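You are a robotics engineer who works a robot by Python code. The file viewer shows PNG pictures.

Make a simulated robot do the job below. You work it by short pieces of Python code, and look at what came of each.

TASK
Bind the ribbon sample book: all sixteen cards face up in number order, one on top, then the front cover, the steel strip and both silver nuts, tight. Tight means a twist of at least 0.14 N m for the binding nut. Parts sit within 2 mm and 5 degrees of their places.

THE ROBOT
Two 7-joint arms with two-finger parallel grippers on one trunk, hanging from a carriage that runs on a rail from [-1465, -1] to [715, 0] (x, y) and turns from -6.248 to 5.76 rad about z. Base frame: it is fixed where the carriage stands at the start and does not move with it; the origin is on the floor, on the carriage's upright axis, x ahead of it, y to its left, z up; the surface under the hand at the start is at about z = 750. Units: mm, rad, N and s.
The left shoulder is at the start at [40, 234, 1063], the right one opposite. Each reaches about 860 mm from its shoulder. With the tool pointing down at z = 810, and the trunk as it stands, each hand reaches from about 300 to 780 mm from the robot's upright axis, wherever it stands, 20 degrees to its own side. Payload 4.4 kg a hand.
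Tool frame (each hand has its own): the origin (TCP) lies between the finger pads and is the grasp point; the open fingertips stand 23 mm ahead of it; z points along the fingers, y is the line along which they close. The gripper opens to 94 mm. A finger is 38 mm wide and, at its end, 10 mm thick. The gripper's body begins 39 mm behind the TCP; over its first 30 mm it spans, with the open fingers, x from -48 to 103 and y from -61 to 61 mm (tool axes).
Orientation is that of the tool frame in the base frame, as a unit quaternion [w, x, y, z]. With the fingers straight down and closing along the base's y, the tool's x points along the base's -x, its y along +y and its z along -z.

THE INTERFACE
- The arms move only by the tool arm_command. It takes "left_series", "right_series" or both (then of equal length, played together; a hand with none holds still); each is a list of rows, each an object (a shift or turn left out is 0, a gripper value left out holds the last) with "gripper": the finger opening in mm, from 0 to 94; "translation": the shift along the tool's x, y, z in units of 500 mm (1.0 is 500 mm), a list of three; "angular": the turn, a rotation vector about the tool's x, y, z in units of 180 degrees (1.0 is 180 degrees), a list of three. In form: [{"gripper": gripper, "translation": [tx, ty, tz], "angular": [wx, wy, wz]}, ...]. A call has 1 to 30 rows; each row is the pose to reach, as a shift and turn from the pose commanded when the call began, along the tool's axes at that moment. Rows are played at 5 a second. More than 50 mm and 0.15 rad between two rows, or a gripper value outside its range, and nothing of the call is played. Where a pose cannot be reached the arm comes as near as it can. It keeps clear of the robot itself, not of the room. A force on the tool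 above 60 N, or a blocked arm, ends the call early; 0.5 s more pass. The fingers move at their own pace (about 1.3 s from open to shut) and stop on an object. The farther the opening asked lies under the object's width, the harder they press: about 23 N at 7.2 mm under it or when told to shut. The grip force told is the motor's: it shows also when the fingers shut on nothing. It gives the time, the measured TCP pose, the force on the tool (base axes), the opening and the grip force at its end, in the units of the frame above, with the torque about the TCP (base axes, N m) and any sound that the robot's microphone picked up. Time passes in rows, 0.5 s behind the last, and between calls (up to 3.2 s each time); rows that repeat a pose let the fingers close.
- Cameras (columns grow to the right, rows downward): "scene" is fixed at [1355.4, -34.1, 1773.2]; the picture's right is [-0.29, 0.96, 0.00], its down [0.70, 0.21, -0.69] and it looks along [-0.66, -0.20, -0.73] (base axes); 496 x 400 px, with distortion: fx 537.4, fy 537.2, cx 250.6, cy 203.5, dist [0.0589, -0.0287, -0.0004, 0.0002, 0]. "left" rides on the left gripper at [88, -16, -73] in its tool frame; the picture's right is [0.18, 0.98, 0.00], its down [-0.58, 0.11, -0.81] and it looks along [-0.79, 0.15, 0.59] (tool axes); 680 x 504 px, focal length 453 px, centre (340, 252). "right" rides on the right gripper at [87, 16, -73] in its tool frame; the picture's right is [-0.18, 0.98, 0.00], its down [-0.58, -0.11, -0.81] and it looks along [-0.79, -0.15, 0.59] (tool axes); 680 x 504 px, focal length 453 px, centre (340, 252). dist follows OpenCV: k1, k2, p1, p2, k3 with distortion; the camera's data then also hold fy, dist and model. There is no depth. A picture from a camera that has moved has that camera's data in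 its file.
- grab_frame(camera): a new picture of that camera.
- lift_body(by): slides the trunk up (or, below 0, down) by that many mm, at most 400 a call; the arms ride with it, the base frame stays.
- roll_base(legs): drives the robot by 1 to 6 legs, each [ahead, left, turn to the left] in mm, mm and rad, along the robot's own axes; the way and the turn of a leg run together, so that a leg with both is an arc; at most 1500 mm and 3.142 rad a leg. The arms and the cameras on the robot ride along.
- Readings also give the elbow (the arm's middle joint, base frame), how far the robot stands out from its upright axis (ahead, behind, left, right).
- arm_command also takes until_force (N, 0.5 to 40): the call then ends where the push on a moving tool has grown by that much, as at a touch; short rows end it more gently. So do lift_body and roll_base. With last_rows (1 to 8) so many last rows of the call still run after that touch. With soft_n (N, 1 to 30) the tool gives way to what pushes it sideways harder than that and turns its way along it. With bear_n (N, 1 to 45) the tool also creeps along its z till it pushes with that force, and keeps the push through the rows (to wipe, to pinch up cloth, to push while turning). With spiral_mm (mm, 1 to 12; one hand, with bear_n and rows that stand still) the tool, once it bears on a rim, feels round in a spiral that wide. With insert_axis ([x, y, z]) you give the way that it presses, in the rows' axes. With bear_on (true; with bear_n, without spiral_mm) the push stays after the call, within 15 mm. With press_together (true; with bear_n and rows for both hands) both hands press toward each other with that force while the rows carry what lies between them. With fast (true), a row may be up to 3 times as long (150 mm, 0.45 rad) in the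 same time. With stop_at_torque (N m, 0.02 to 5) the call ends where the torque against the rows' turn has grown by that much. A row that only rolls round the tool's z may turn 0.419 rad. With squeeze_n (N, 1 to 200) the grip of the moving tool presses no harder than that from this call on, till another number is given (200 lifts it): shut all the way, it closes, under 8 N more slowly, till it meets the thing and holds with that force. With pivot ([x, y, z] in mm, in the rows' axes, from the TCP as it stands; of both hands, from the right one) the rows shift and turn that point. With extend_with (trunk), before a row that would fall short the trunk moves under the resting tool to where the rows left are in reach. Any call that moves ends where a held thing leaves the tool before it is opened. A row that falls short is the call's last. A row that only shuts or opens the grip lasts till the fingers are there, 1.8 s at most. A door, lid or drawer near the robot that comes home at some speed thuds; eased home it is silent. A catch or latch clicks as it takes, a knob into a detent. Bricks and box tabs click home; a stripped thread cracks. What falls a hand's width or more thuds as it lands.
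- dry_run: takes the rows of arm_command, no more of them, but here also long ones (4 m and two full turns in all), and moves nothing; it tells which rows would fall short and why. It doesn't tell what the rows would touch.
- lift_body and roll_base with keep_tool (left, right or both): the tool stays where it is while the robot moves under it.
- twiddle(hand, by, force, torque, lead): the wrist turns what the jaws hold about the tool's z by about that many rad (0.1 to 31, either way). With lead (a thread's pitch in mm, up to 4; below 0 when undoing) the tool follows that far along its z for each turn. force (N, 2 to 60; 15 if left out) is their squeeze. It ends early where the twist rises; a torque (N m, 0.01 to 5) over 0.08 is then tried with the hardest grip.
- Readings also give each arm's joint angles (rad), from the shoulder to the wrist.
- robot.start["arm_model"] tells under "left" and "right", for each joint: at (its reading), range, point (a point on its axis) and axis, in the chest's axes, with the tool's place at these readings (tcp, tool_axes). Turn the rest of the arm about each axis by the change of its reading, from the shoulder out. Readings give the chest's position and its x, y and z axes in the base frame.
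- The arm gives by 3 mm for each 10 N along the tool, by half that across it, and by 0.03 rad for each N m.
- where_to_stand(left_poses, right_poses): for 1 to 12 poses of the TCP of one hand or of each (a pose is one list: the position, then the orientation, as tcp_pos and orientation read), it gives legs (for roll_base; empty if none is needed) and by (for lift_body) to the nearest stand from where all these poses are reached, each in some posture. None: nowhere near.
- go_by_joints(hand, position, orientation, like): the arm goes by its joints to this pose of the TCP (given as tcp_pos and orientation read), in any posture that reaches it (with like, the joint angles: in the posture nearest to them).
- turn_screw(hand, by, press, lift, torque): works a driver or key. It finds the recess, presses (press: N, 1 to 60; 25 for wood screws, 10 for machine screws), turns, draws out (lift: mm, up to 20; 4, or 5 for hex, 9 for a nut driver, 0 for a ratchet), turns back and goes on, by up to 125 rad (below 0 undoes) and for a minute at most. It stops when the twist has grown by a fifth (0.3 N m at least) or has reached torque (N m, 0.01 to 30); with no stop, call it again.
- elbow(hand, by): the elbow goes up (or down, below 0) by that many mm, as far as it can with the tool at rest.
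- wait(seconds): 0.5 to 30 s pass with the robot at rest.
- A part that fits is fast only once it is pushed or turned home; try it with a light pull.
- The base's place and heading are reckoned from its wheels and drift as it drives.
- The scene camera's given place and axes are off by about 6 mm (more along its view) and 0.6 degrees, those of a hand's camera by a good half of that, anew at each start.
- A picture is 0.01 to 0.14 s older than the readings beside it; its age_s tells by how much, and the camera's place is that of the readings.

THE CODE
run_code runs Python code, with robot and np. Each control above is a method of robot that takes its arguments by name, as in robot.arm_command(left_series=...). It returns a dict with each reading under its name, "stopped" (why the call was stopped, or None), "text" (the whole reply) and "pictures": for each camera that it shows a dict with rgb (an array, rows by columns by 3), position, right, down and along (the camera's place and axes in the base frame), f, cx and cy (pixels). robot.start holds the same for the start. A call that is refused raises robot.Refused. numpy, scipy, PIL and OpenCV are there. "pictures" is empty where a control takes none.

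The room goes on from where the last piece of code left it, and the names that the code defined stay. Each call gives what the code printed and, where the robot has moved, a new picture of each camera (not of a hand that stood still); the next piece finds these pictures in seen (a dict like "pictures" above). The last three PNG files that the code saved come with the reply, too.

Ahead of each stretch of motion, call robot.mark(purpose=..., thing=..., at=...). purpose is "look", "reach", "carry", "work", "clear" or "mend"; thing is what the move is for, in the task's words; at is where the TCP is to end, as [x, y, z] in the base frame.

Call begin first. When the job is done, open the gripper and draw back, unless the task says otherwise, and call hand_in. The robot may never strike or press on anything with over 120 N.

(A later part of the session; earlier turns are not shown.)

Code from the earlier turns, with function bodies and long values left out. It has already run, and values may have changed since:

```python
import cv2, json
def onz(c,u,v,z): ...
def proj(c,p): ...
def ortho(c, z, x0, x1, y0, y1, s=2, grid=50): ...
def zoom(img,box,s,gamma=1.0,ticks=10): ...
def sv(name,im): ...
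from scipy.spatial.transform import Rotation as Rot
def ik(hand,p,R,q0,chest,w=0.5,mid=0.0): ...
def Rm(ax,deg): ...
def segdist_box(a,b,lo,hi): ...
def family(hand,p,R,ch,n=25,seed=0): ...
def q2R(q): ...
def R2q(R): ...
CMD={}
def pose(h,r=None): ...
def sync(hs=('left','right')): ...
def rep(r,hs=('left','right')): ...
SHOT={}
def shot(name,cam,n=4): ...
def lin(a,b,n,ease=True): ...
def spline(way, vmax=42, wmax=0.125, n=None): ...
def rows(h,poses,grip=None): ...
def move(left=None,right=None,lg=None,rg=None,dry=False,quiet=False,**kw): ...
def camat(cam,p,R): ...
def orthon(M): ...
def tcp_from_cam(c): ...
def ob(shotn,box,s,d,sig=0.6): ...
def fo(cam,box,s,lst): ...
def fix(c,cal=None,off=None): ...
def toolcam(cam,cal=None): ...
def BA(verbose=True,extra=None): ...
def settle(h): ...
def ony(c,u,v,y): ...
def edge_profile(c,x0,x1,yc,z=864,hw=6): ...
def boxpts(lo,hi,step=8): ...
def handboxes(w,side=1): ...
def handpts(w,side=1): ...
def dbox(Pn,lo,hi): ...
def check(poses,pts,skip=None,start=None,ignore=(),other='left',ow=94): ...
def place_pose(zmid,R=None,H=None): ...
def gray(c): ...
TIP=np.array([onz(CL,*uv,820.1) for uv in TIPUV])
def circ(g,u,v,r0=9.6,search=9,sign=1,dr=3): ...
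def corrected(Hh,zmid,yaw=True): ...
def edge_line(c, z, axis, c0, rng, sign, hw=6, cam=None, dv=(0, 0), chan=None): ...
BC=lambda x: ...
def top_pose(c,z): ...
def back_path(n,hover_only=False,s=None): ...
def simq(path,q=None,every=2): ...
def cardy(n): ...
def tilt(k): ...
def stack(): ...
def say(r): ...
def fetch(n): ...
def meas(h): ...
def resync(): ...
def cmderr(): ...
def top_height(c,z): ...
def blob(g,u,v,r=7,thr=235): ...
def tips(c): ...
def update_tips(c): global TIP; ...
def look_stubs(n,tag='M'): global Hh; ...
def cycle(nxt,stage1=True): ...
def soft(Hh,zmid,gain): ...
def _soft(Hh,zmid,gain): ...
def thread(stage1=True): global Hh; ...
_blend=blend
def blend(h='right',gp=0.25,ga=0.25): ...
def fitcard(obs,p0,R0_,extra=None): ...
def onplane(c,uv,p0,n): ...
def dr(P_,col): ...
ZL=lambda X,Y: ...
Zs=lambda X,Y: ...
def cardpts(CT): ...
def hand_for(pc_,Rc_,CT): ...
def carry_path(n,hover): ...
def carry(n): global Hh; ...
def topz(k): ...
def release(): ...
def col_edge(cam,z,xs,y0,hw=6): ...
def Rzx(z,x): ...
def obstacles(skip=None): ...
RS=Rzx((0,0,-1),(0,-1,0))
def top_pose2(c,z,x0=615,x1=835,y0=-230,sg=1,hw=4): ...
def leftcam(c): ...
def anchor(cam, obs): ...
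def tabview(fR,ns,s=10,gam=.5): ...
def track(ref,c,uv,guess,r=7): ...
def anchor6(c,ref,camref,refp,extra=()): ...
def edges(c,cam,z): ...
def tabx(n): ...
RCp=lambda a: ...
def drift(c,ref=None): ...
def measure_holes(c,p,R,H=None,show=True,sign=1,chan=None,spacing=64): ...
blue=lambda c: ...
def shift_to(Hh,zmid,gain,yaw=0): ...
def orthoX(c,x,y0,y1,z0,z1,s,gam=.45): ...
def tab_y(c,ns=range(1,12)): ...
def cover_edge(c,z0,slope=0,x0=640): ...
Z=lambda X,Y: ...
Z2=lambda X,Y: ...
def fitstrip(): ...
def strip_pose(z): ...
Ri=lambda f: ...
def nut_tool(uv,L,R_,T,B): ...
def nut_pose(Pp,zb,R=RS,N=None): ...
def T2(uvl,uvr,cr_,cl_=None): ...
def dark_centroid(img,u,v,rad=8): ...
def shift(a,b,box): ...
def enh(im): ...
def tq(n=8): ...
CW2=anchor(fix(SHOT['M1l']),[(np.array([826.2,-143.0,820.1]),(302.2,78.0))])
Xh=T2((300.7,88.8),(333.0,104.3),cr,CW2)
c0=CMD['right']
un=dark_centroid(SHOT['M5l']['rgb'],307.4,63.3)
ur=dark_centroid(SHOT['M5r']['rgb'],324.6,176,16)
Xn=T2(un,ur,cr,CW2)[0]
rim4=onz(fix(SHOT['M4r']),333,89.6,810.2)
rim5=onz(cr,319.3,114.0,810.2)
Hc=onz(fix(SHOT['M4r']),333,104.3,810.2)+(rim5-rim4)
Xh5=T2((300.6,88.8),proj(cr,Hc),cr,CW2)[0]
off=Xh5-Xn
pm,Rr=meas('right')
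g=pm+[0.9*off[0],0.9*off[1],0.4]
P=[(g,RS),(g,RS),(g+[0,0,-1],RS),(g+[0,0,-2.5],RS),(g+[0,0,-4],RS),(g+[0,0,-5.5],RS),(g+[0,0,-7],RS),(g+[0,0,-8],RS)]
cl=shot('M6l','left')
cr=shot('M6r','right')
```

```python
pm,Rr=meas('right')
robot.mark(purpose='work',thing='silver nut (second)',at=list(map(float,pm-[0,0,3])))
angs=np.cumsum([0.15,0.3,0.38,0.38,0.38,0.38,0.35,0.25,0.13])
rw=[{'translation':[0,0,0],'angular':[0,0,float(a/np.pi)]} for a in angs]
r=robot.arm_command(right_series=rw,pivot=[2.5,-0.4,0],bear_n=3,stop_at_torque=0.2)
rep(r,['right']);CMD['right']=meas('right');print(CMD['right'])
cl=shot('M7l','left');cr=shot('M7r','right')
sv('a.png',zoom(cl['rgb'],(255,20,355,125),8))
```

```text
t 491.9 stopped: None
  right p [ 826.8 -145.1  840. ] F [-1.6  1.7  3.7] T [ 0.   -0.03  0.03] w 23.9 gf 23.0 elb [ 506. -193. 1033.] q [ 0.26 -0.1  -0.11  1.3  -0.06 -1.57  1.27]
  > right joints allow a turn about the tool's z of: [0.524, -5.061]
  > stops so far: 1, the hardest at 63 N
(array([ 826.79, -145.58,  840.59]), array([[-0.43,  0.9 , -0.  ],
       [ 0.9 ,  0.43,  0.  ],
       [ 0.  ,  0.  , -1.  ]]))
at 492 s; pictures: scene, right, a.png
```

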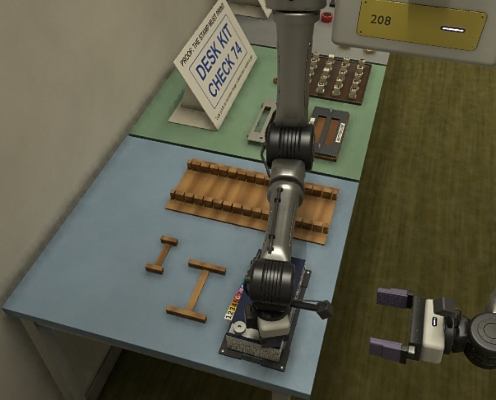

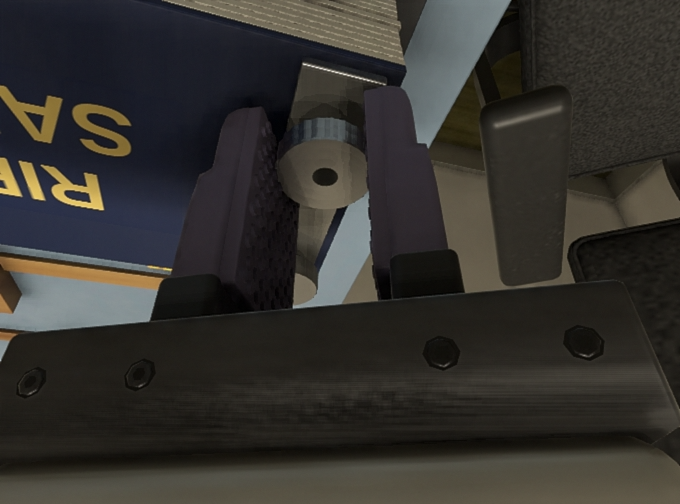

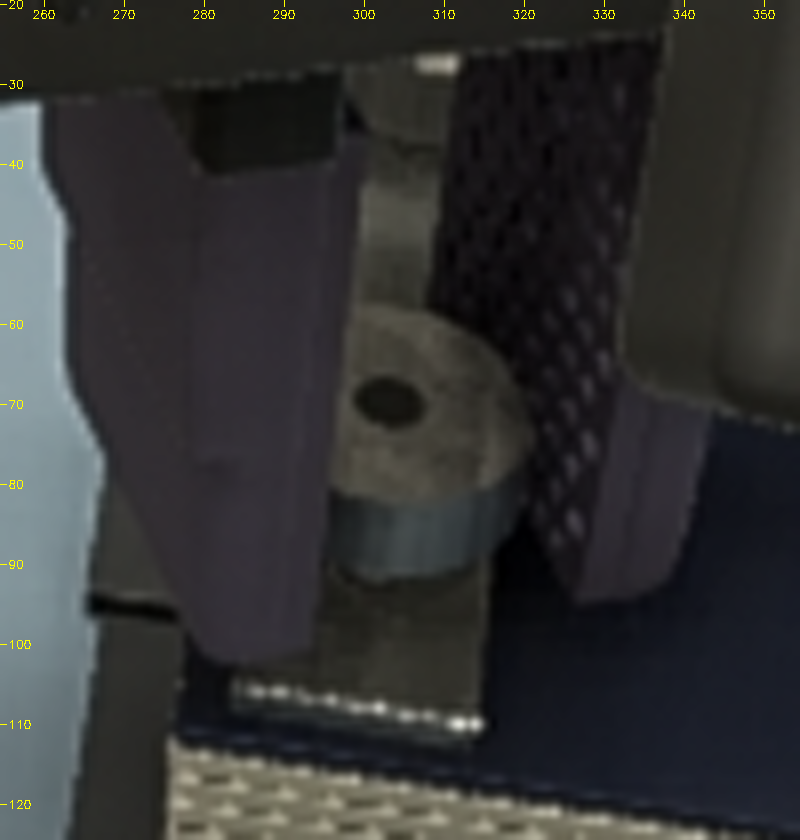

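```python
pm,Rr=meas('right');CMD['right']=(pm,Rr)
Rl=Rzx(np.array([0,0,-1.]),np.r_[Rr[:2,0],0])
g=pm+Rl@np.array([2.0,-0.4,0])+[0,0,1.0]
r=move(right=[(pm,Rl),(pm,Rl),(g,Rl)],rg=[32,32,32])
cl=shot('M8l','left');cr=shot('M8r','right')
print(dark_centroid(cr['rgb'],325,180,16))
r=robot.twiddle(hand='right',by=28,force=15,torque=0.2,lead=1.0)
rep(r,['right']);CMD['right']=meas('right');print(CMD['right'])
cl=shot('M9l','left');cr=shot('M9r','right')
sv('a.png',np.hstack([zoom(SHOT['M8l']['rgb'],(265,30,345,125),7),zoom(cl['rgb'],(265,30,345,125),7)]))
sv('b.png',np.hstack([zoom(SHOT['M8r']['rgb'],(260,80,400,230),4,.6),zoom(cr['rgb'],(260,80,400,230),4,.6)]))
```

```text
t 493.6 stopped: None
  right p [ 825.5 -142.8  842.9] F [ 1.2  0.  -0.4] T [ 0.01 -0.02  0.01] w 31.9 gf 0.1 elb [ 502. -192. 1036.] q [ 0.26 -0.1  -0.12  1.31 -0.07 -1.57  1.27]
  > right joints allow a turn about the tool's z of: [0.349, -5.061]
  > stops so far: 1, the hardest at 63 N
  err right [-0.08  1.15  1.31] [-0.38 -0.17  0.01]
[325.41 179.14]
t 561.2 stopped: None
  right p [ 825.  -143.2  837.4] F [ 0.2 -0.1 -0.5] T [ 0.01 -0.03  0.04] w 38.1 gf 0.0 elb [ 506. -185. 1036.] q [ 0.26 -0.13 -0.08  1.28 -0.11 -1.57  1.26]
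  > stops so far: 1, the hardest at 63 N
  > fingers rolled: 18.85
  > strokes: 7
(array([ 825.67, -143.71,  837.22]), array([[-0.41,  0.91, -0.01],
       [ 0.91,  0.41, -0.01],
       [-0.  , -0.01, -1.  ]]))
at 561 s; pictures: scene, right, a.png, b.png
```

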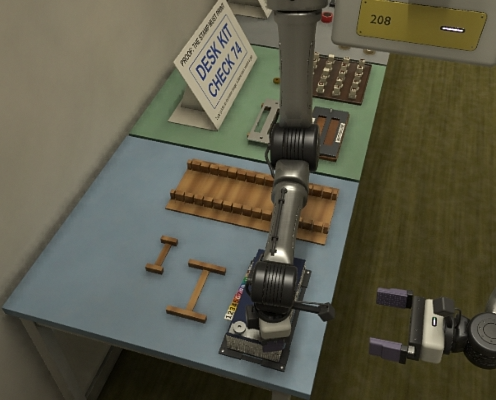

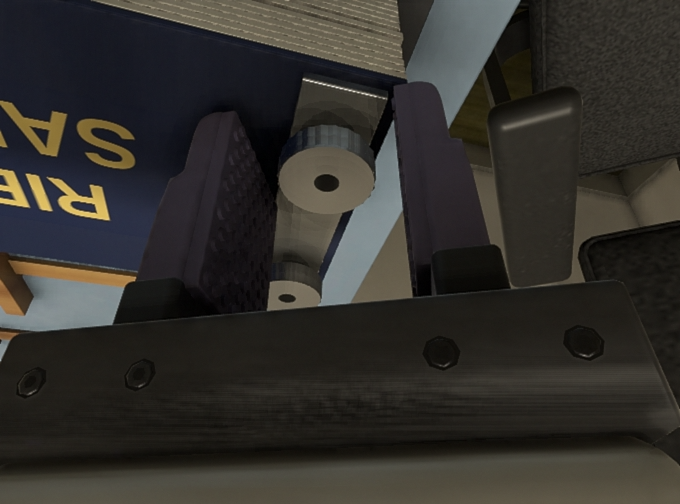

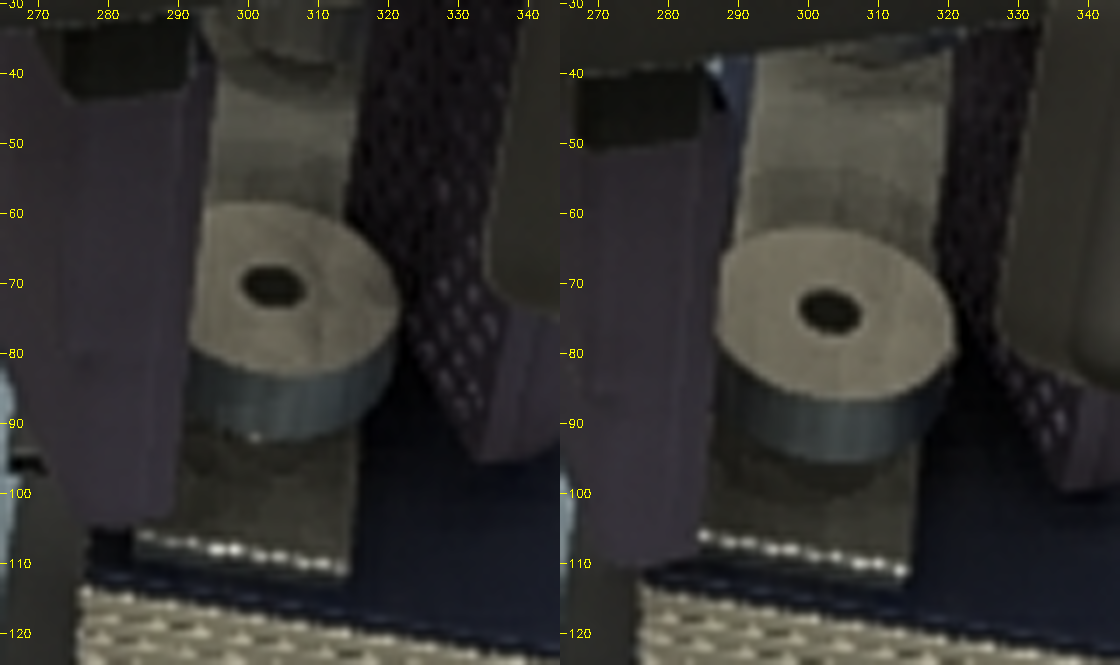

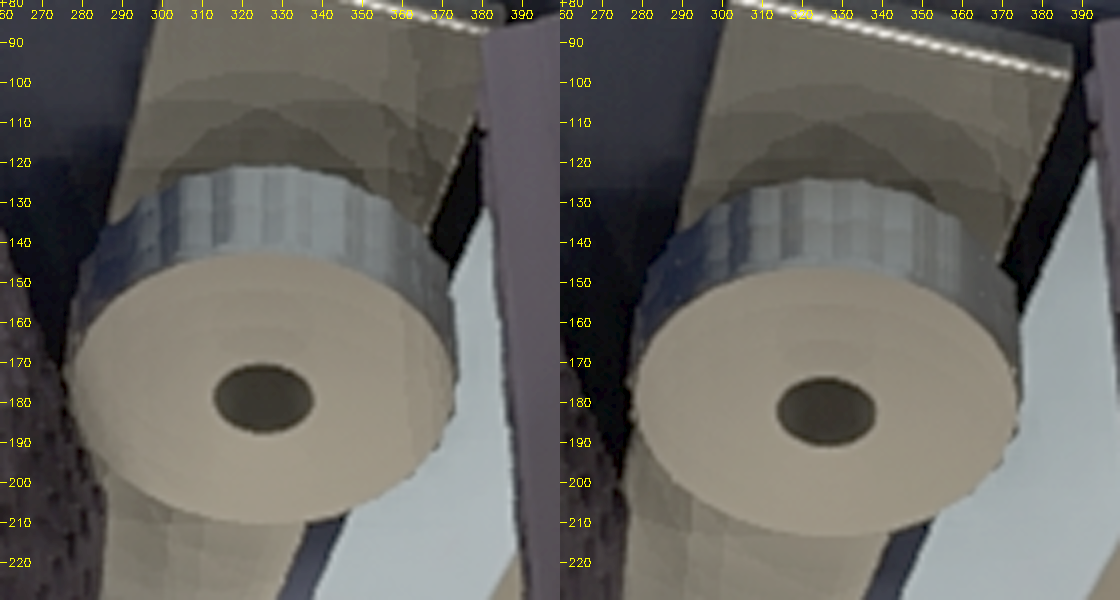

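```python
print(dark_centroid(SHOT['M8l']['rgb'],303.5,70.5),dark_centroid(SHOT['M9l']['rgb'],303,74))
r=robot.twiddle(hand='right',by=6.0,force=15,torque=0.2,lead=1.0)
rep(r,['right']);CMD['right']=meas('right');print(CMD['right'])
cl=shot('M10l','left');cr=shot('M10r','right')
print(dark_centroid(cl['rgb'],303,75),shift(SHOT['M9l']['rgb'],cl['rgb'],(272,100,325,130)))
sv('a.png',np.hstack([zoom(SHOT['M9l']['rgb'],(265,30,345,125),7),zoom(cl['rgb'],(265,30,345,125),7)]))
sv('b.png',np.hstack([zoom(SHOT['M9r']['rgb'],(260,80,400,230),4,.6),zoom(cr['rgb'],(260,80,400,230),4,.6)]))
```

```text
[303.94  70.41] [303.11  74.09]
t 592.6 stopped: None
  right p [ 824.7 -142.9  837.8] F [ 1.1 -0.7  0. ] T [-0.02  0.    0.01] w 38.1 gf 0.1 elb [ 530. -266. 1044.] q [ 0.33  0.13 -0.47  1.28  0.25 -1.55  1.28]
  > stops so far: 1, the hardest at 63 N
  > fingers rolled: 6.004
  > strokes: 3
(array([ 825.4 , -143.04,  838.16]), array([[-0.66,  0.76, -0.01],
       [ 0.76,  0.66, -0.01],
       [-0.  , -0.02, -1.  ]]))
[302.18  74.87] (array([0.06, 0.23], dtype=float32), 0.918)
at 593 s; pictures: scene, right, a.png, b.png
```

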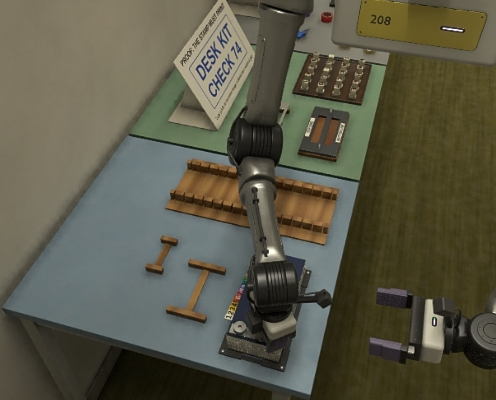

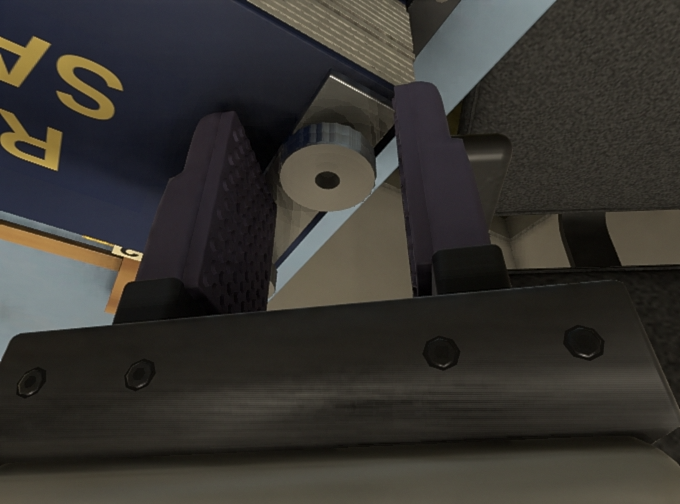

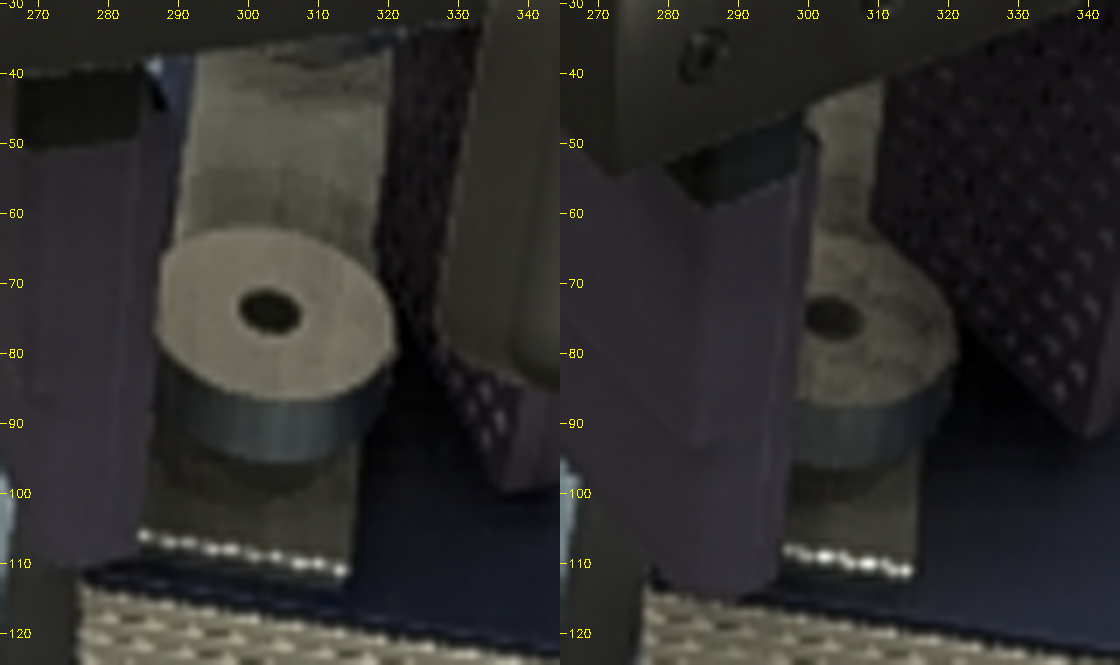

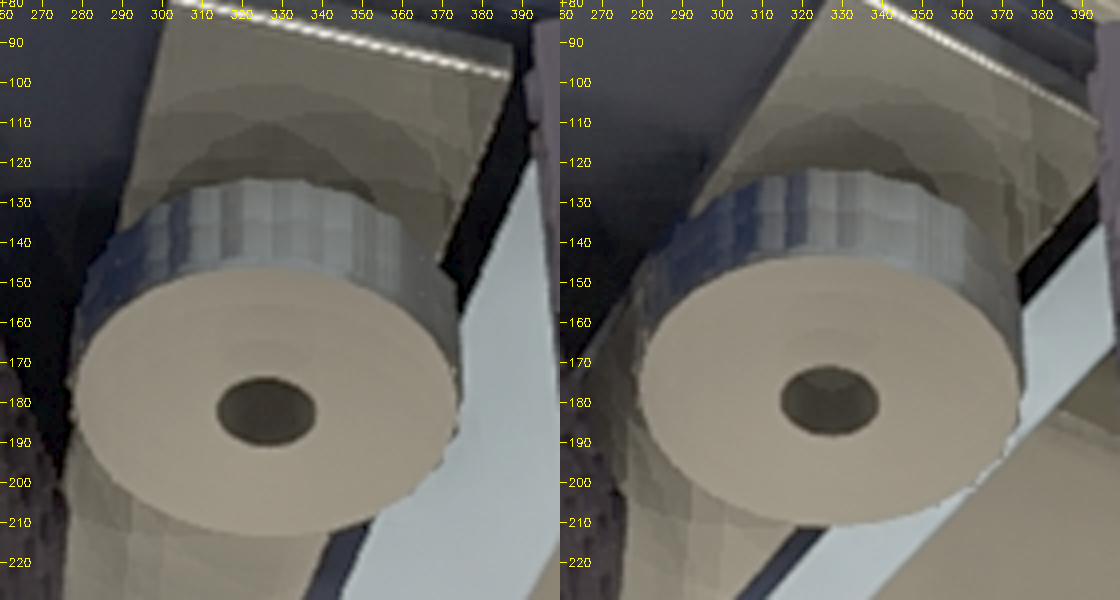

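```python
pm,Rr=meas('right');CMD['right']=(pm,Rr)
r=robot.arm_command(right_series=[{'gripper':10.}],squeeze_n=200);rep(r,['right'])
ca=shot('M11r','right')
rw=[{'angular':[0,0,float(0.01*(i+1)/np.pi)]} for i in range(30)]
r=robot.arm_command(right_series=rw,stop_at_torque=0.2);rep(r,['right'])
CMD['right']=meas('right');cb=shot('M12r','right')
print(np.degrees(Rot.from_matrix(CMD['right'][1]@Rr.T).as_rotvec()))
sv('b.png',np.hstack([zoom(ca['rgb'],(260,60,400,230),4,.6),zoom(cb['rgb'],(260,60,400,230),4,.6)]))
```

```text
t 593.4 stopped: None
  right p [ 824.8 -142.9  837.9] F [0.  0.4 0.2] T [ 0.03  0.01 -0.05] w 24.2 gf 22.7 elb [ 530. -266. 1044.] q [ 0.33  0.13 -0.47  1.28  0.25 -1.55  1.28]
  > right joints allow a turn about the tool's z of: [1.745, -4.887]
  > stops so far: 1, the hardest at 63 N
t 601.2 stopped: None
  right p [ 825.1 -143.5  838.1] F [-2.1 -1.   1.1] T [0.03 0.   0.01] w 23.3 gf 23.3 elb [ 519. -249. 1037.] q [ 0.31  0.07 -0.39  1.28  0.17 -1.56  1.52]
  > right joints allow a turn about the tool's z of: [1.396, -5.236]
  > stops so far: 1, the hardest at 63 N
[ -0.19  -0.27 -17.29]
at 601 s; pictures: scene, right, b.png
```

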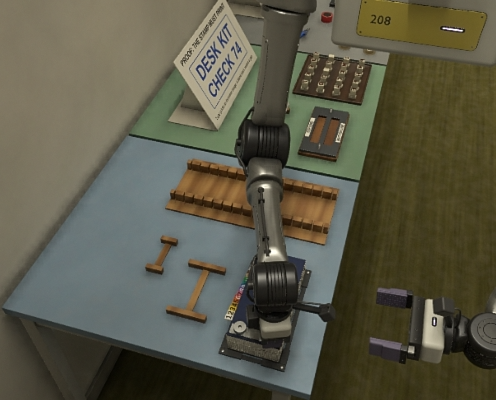

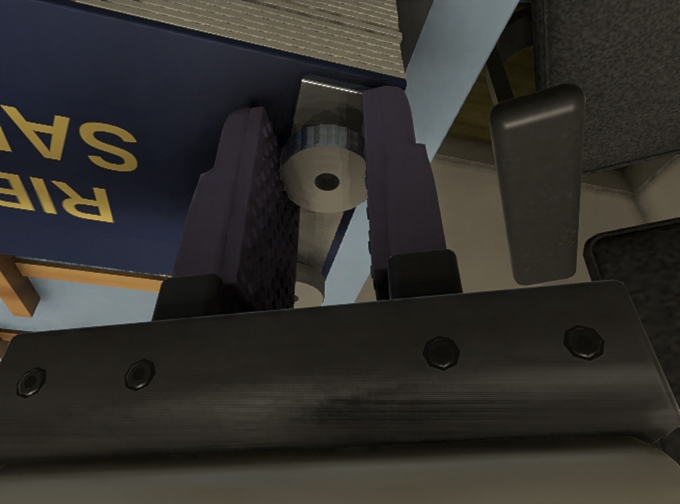

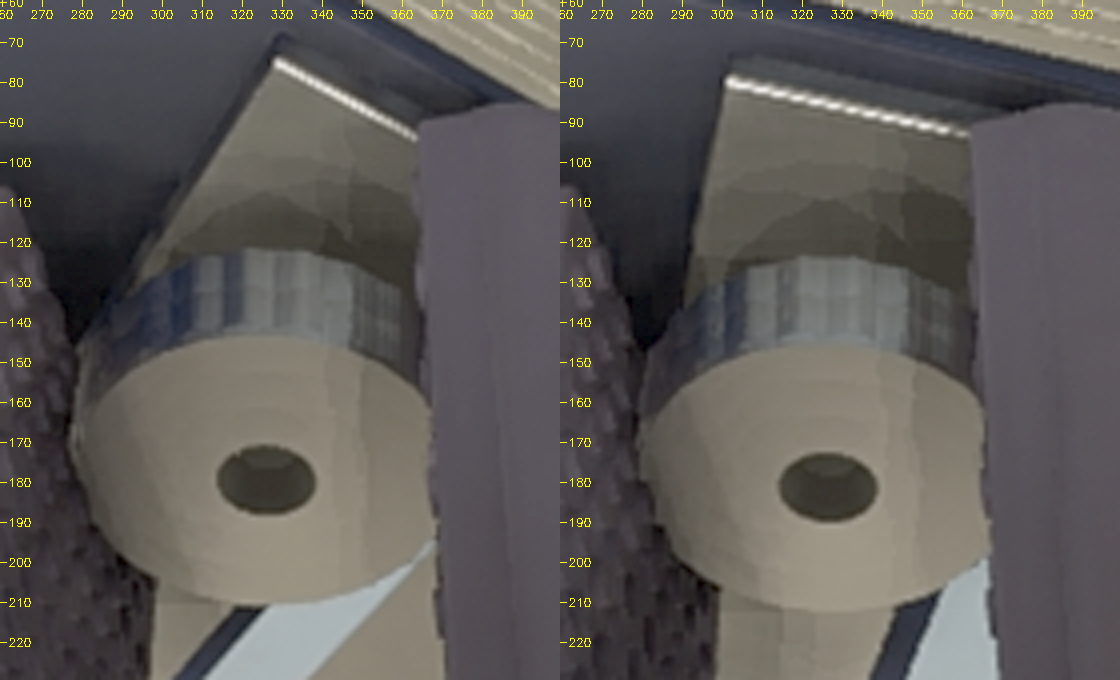

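```python
print(r['text'])
tc=toolcam('right')
def unwrap(nm,zt=None):
    im=SHOT[nm]['rgb'];uv=dark_centroid(im,326,180,16)
    zt=zt or 14.6;C=onz(tc,*uv,zt)
    an=np.radians(np.arange(-75,75,0.15));zz=np.arange(-2,11,0.06)
    A,Z=np.meshgrid(an,zz)
    Pp=np.stack([C[0]+12.8*np.cos(A),C[1]+12.8*np.sin(A),zt+Z],-1)
    U=proj(tc,Pp).astype(np.float32)
    o=cv2.remap(im,U[...,0],U[...,1],cv2.INTER_CUBIC);o=enh(o)
    for a in range(-70,75,10):
        X=int((a+75)/0.15);cv2.line(o,(X,0),(X,8),(255,255,0),1);cv2.putText(o,str(a),(X-8,20),0,0.4,(255,255,0),1)
    print(nm,uv,C)
    return o
sv('a.png',np.vstack([unwrap(n) for n in ('M10r','M11r','M12r','N11r')]))
cl=shot('M12l','left')
sv('b.png',np.hstack([zoom(SHOT['M9l']['rgb'],(275,50,335,120),9),zoom(cl['rgb'],(275,50,335,120),9)]))
```

```text
clock: 601.2
left_tcp_pos: [808.6, 57.7, 945.6]
left_orientation: [-0.465, -0.529, 0.53, -0.472]
left_wrist_force: [-0.6, -0.2, -0.4]
left_wrist_torque: [0.04, 0.02, 0.04]
left_gripper_width: 93.9
left_gripper_force: 0.0
left_joint angles: [0.298, 0.276, -0.513, 1.257, 1.888, -1.18, 1.436]
left_elbow: [507.4, 321.6, 1047.4]
right_tcp_pos: [825.1, -143.5, 838.1]
right_orientation: [-0.001, 0.547, 0.837, -0.007]
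right_wrist_force: [-2.1, -1.0, 1.1]
right_wrist_torque: [0.03, 0.0, 0.01]
right_gripper_width: 23.3
right_gripper_force: 23.3
right_joint angles: [0.309, 0.073, -0.391, 1.283, 0.175, -1.557, 1.517]
right_elbow: [518.7, -248.9, 1037.0]
right joints allow a turn about the tool's z of: [1.396, -5.236]
trunk travel left (down, up): [-524.0, 246.0]
robot x, y, heading: [340.4, -1.1, 0.009]
stands out: [542.0, 94.0, 399.0, 320.0]
chest position: [338.0, -0.1, 1388.0]
chest axes: [[1.0, 0.0064, -0.0002], [-0.0064, 1.0, -0.0001], [0.0002, 0.0001, 1.0]]
stops so far: 1, the hardest at 63 N
M10r [326.98 179.82] [-1.37 -0.21 14.6 ]
M11r [326.08 179.64] [-1.26 -0.44 14.6 ]
M12r [326.51 181.41] [-1.93 -0.45 14.6 ]
N11r [325.67 178.38] [-0.78 -0.45 14.6 ]
at 601 s; pictures: a.png, b.png
```

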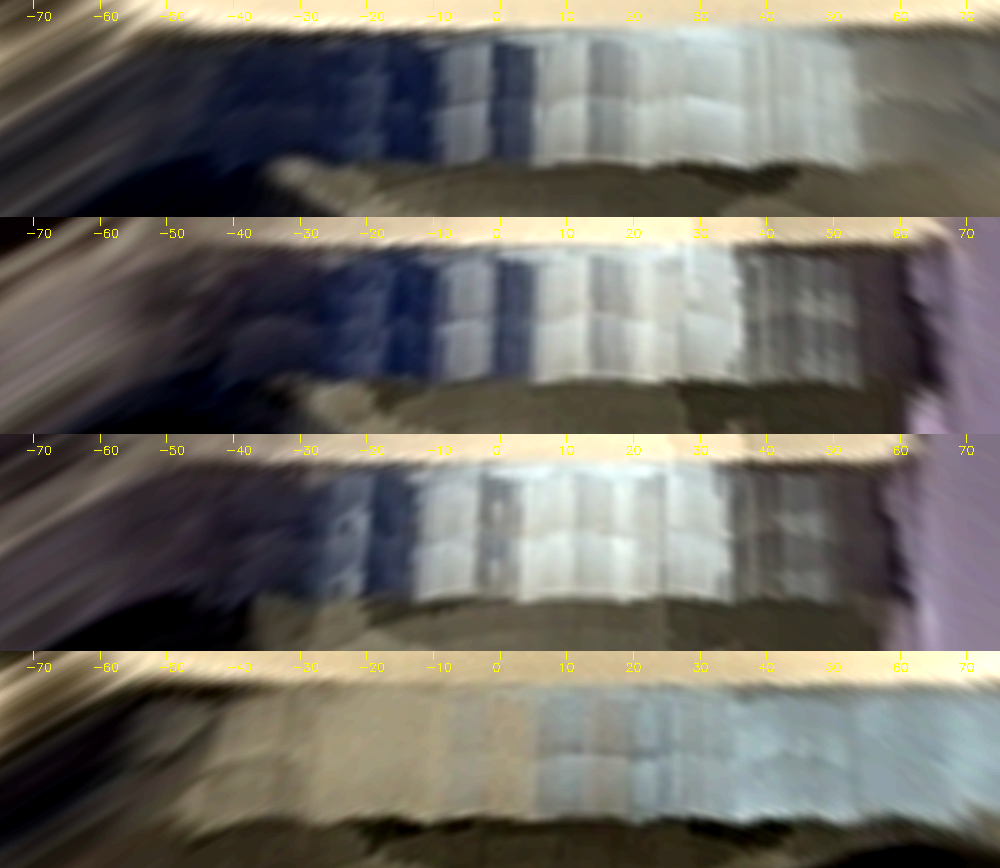

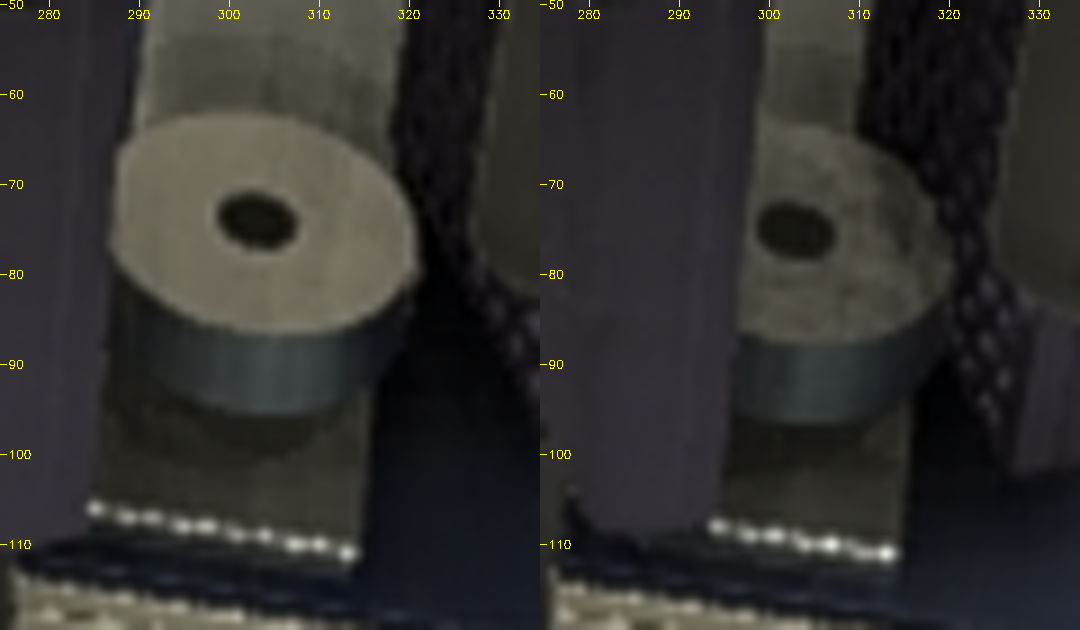

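```python
pm,Rr=meas('right')
rw=[{'angular':[0,0,float(0.025*(i+1)/np.pi)]} for i in range(14)]
r=robot.arm_command(right_series=rw,stop_at_torque=0.18);rep(r,['right'])
CMD['right']=meas('right');cb=shot('M13r','right')
print(np.degrees(Rot.from_matrix(CMD['right'][1]@Rr.T).as_rotvec()))
sv('a.png',np.vstack([unwrap(n) for n in ('M12r','M13r')]))
```

```text
t 602.8 stopped: stopped in row 4 (right hand): the torque grew by the amount asked; the commanded pose is now the measured one
  right p [ 825.4 -143.5  836.8] F [-0.8  0.   0.4] T [ 0.06  0.03 -0.03] w 23.2 gf 23.1 elb [ 520. -245. 1042.] q [ 0.3   0.06 -0.37  1.28  0.15 -1.56  1.58]
  > right joints allow a turn about the tool's z of: [1.396, -5.236]
  > stops so far: 1, the hardest at 63 N
  > stopped in row 4 (right hand): the torque grew by the amount asked; the commanded pose is now the measured one
[-0.02  0.03 -4.77]
M12r [326.51 181.41] [-1.93 -0.45 14.6 ]
M13r [325.97 179.82] [-1.32 -0.48 14.6 ]
at 603 s; pictures: scene, right, a.png
```

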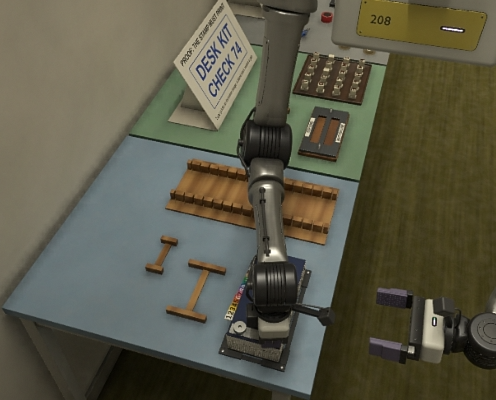

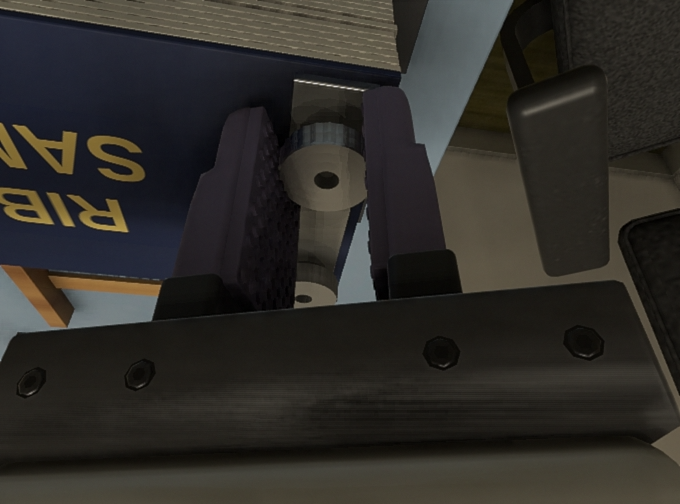

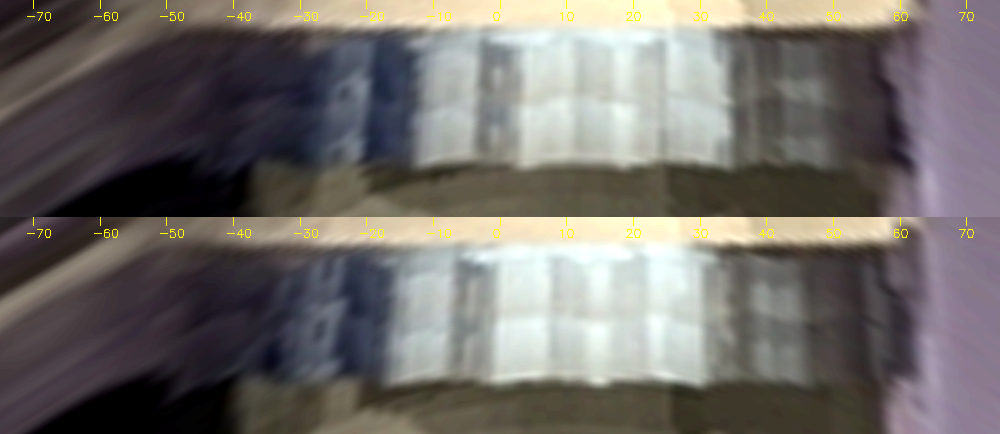

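```python
c0=meas('right');CMD['right']=c0
Rl=Rzx(np.array([0,0,-1.]),np.r_[c0[1][:2,0],0])
end=(np.array([735,-215,960.]),Rm('z',45)@Rl)
P=spline([c0,(c0[0]+[0,0,28],Rl),(c0[0]+[-22,-18,75],Rm('z',12)@Rl),end],vmax=38)
print(len(P));move(right=P,dry=True)
robot.mark(purpose='clear',thing='silver nut (second)',at=list(map(float,end[0])))
r=move(right=[c0],rg=[40])
r=move(right=P,rg=[40,40]+[60]*(len(P)-2))
cl=shot('F1l','left');cr=shot('F1r','right');cs=shot('F1s','scene')
sv('a.png',zoom(cl['rgb'],(240,0,580,230),3.4))
sv('b.png',zoom(cs['rgb'],(205,235,325,380),7.5))
sv('c.png',cr['rgb'])
```

```text
9
every row is in reach
t 603.4 stopped: None
  right p [ 825.4 -143.5  836.8] F [-0.4 -0.4 -0.9] T [ 0.02  0.01 -0.01] w 40.1 gf 0.0 elb [ 520. -245. 1042.] q [ 0.3   0.06 -0.37  1.28  0.15 -1.56  1.58]
  > right joints allow a turn about the tool's z of: [1.396, -5.236]
  > stops so far: 1, the hardest at 63 N
  err right [-0.69 -0.09 -0.79] [-0.01 -0.07 -0.07]
t 605.5 stopped: None
  right p [ 735.1 -214.6  963. ] F [-0.4  0.1  1. ] T [0.01 0.   0.03] w 60.3 gf 0.0 elb [ 459. -374. 1048.] q [ 0.15  0.42 -0.43  1.97  0.47 -1.9   1.02]
  > right joints allow a turn about the tool's z of: [2.269, -4.712]
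  > stops so far: 1, the hardest at 63 N
  err right [0.1 0.4 3. ] [-0.33  0.08  0.36]
at 605 s; pictures: scene, right, a.png, b.png, c.png
```

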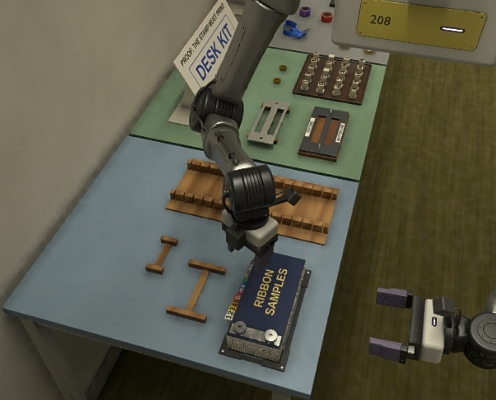

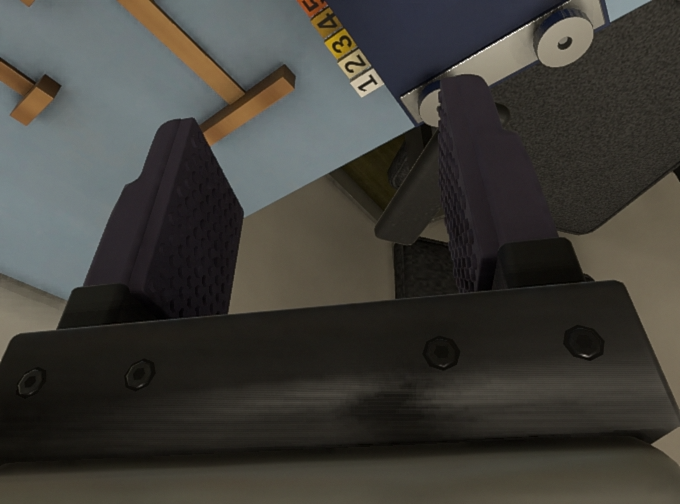

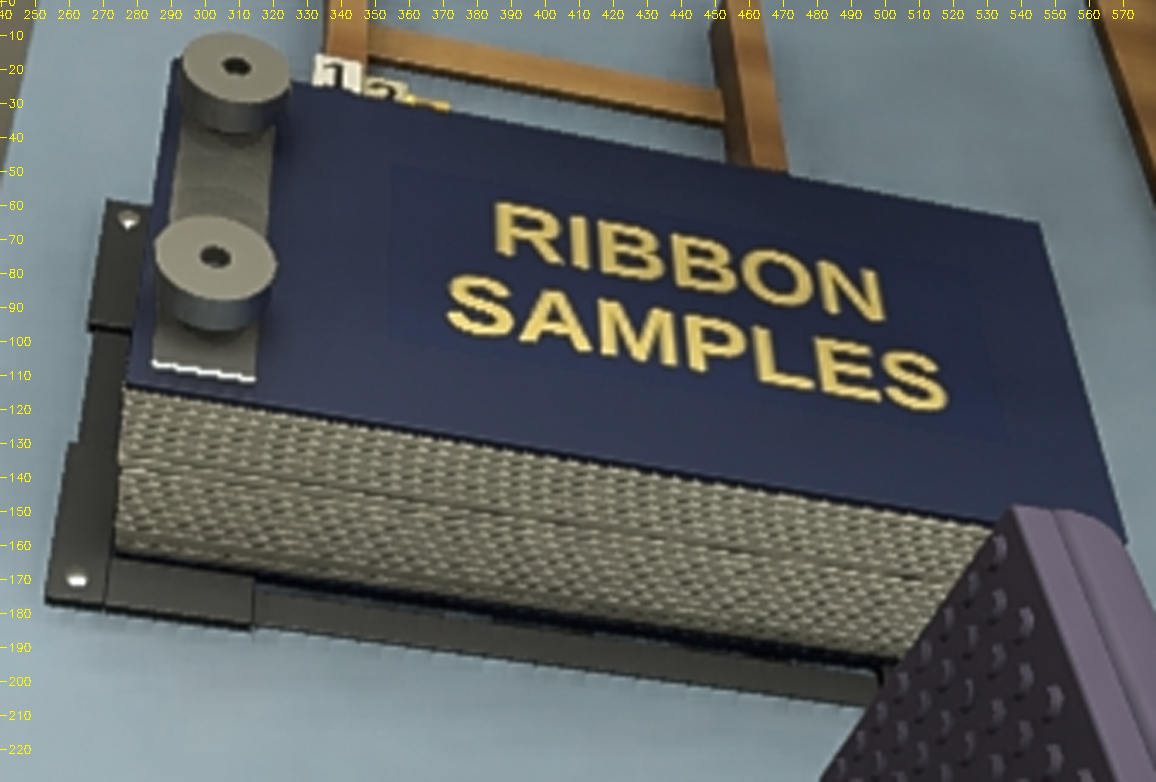

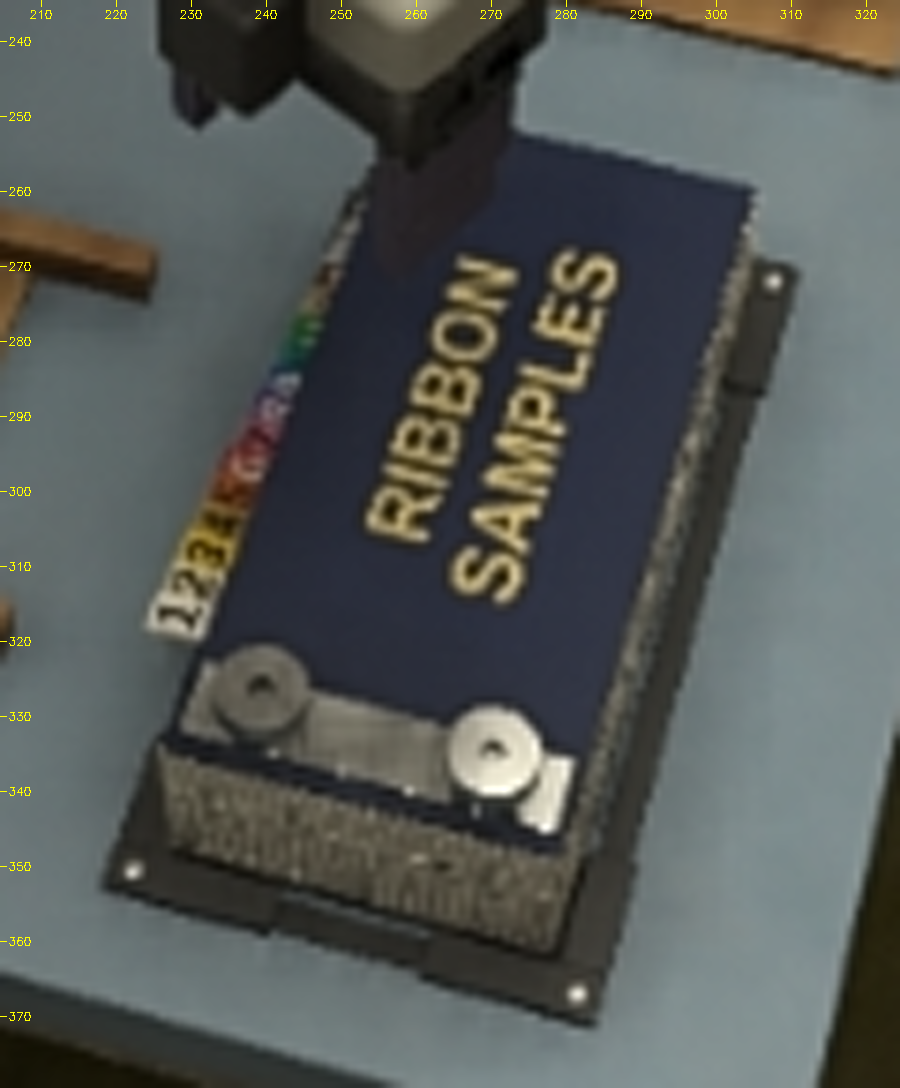

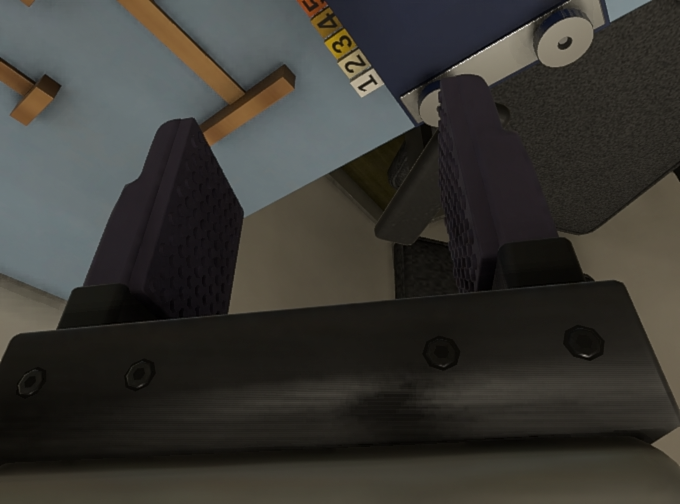

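```python
a=SHOT['M1l']['rgb'];b=SHOT['F1l']['rgb']
for nm,box in (('jig screw',(252,160,272,182)),('spine corner',(272,104,300,124)),('text L',(368,55,420,105)),('text R',(470,72,525,125)),('far corner',(530,55,560,85)),('stack far',(460,150,510,188)),('stack near',(285,125,330,160))):
    try: print(nm,shift(a,b,box))
    except Exception as e: print(nm,'fail')
# cover corners and text against the picture taken before any nut went on
c5=anchor(fix(SHOT['S5l']),[(TIP[0],(300.9,78)),(TIP[1],(293.5,145.3))])
u1=dark_centroid(b,309.3,19);u2=dark_centroid(b,303,75);print(u1,u2)
cF=dict(CW2,rgb=b)
n1=onz(cF,*u1,822.5);n2=onz(cF,*u2,822.5);print('nuts',n1,n2,np.linalg.norm(n1-n2))
o1=ortho(c5,807.5,600,855,-250,-100,s=3,grid=50);o2=ortho(cF,807.5,600,855,-250,-100,s=3,grid=50)
sv('a.png',np.hstack([o1,o2]))
sv('b.png',np.vstack([zoom(a,(400,125,545,210),6),zoom(b,(400,125,545,210),6)]))
```

```text
jig screw (array([-0.39,  0.33], dtype=float32), 0.9)
spine corner (array([0.55, 1.2 ], dtype=float32), 0.973)
text L (array([0.26, 0.67], dtype=float32), 0.98)
text R (array([0.3 , 0.53], dtype=float32), 0.987)
far corner (array([0.15, 0.42], dtype=float32), 0.981)
stack far (array([-3.17, -0.01], dtype=float32), 0.883)
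stack near (array([1.13, 1.04], dtype=float32), 0.783)
anchor [-1.55  0.55  0.07] [ 0.1 -0.4  0.1  0.4]
[309.16  19.04] [302.94  75.06]
nuts [ 825.76 -207.88  822.5 ] [ 826.05 -143.34  822.5 ] 64.53512354621242
at 605 s; pictures: a.png, b.png
```

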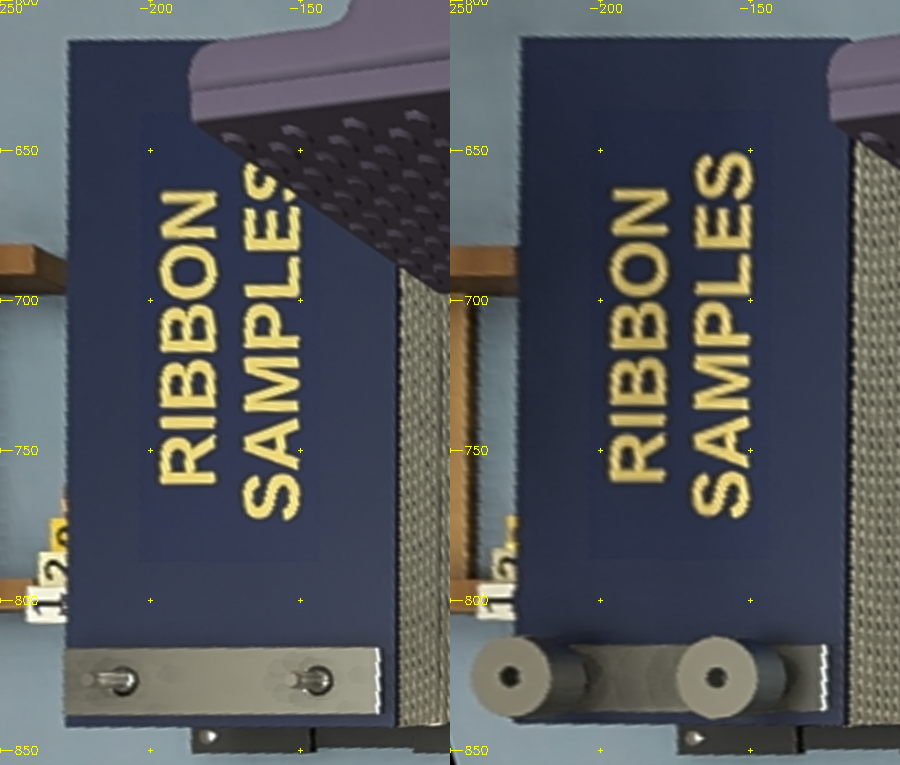

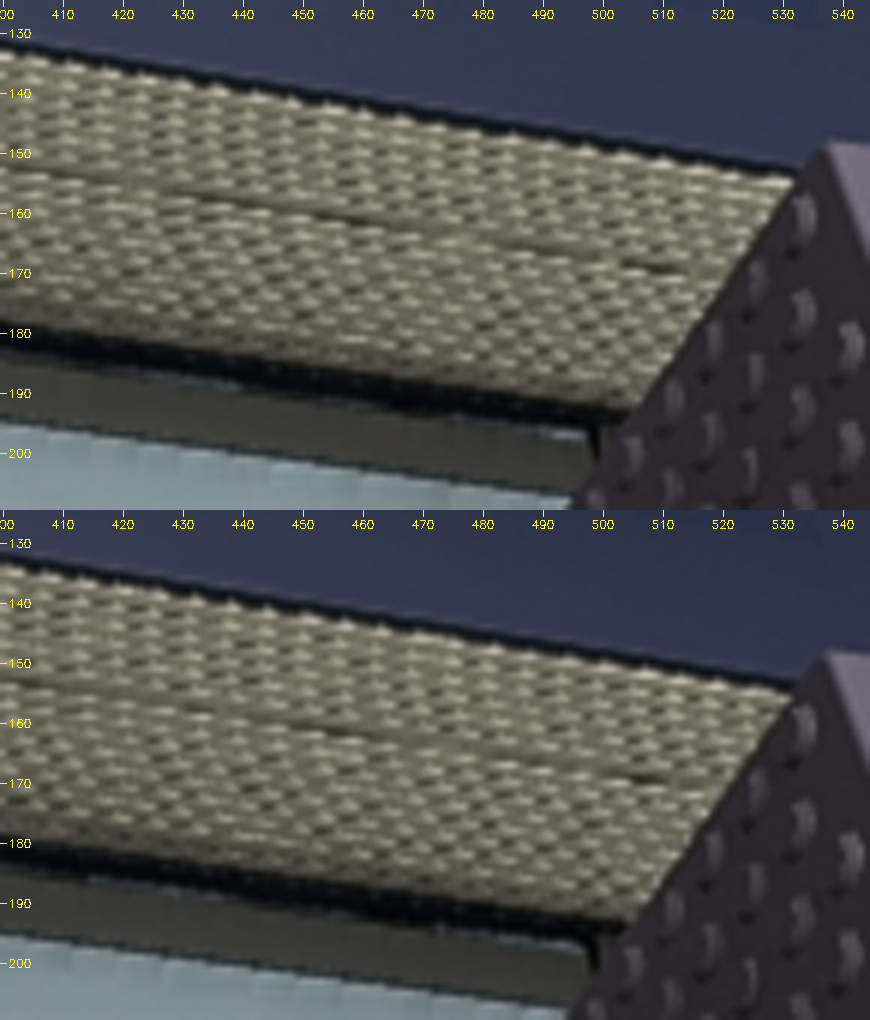

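Request:
hand_in()

```text
Handed in.
```

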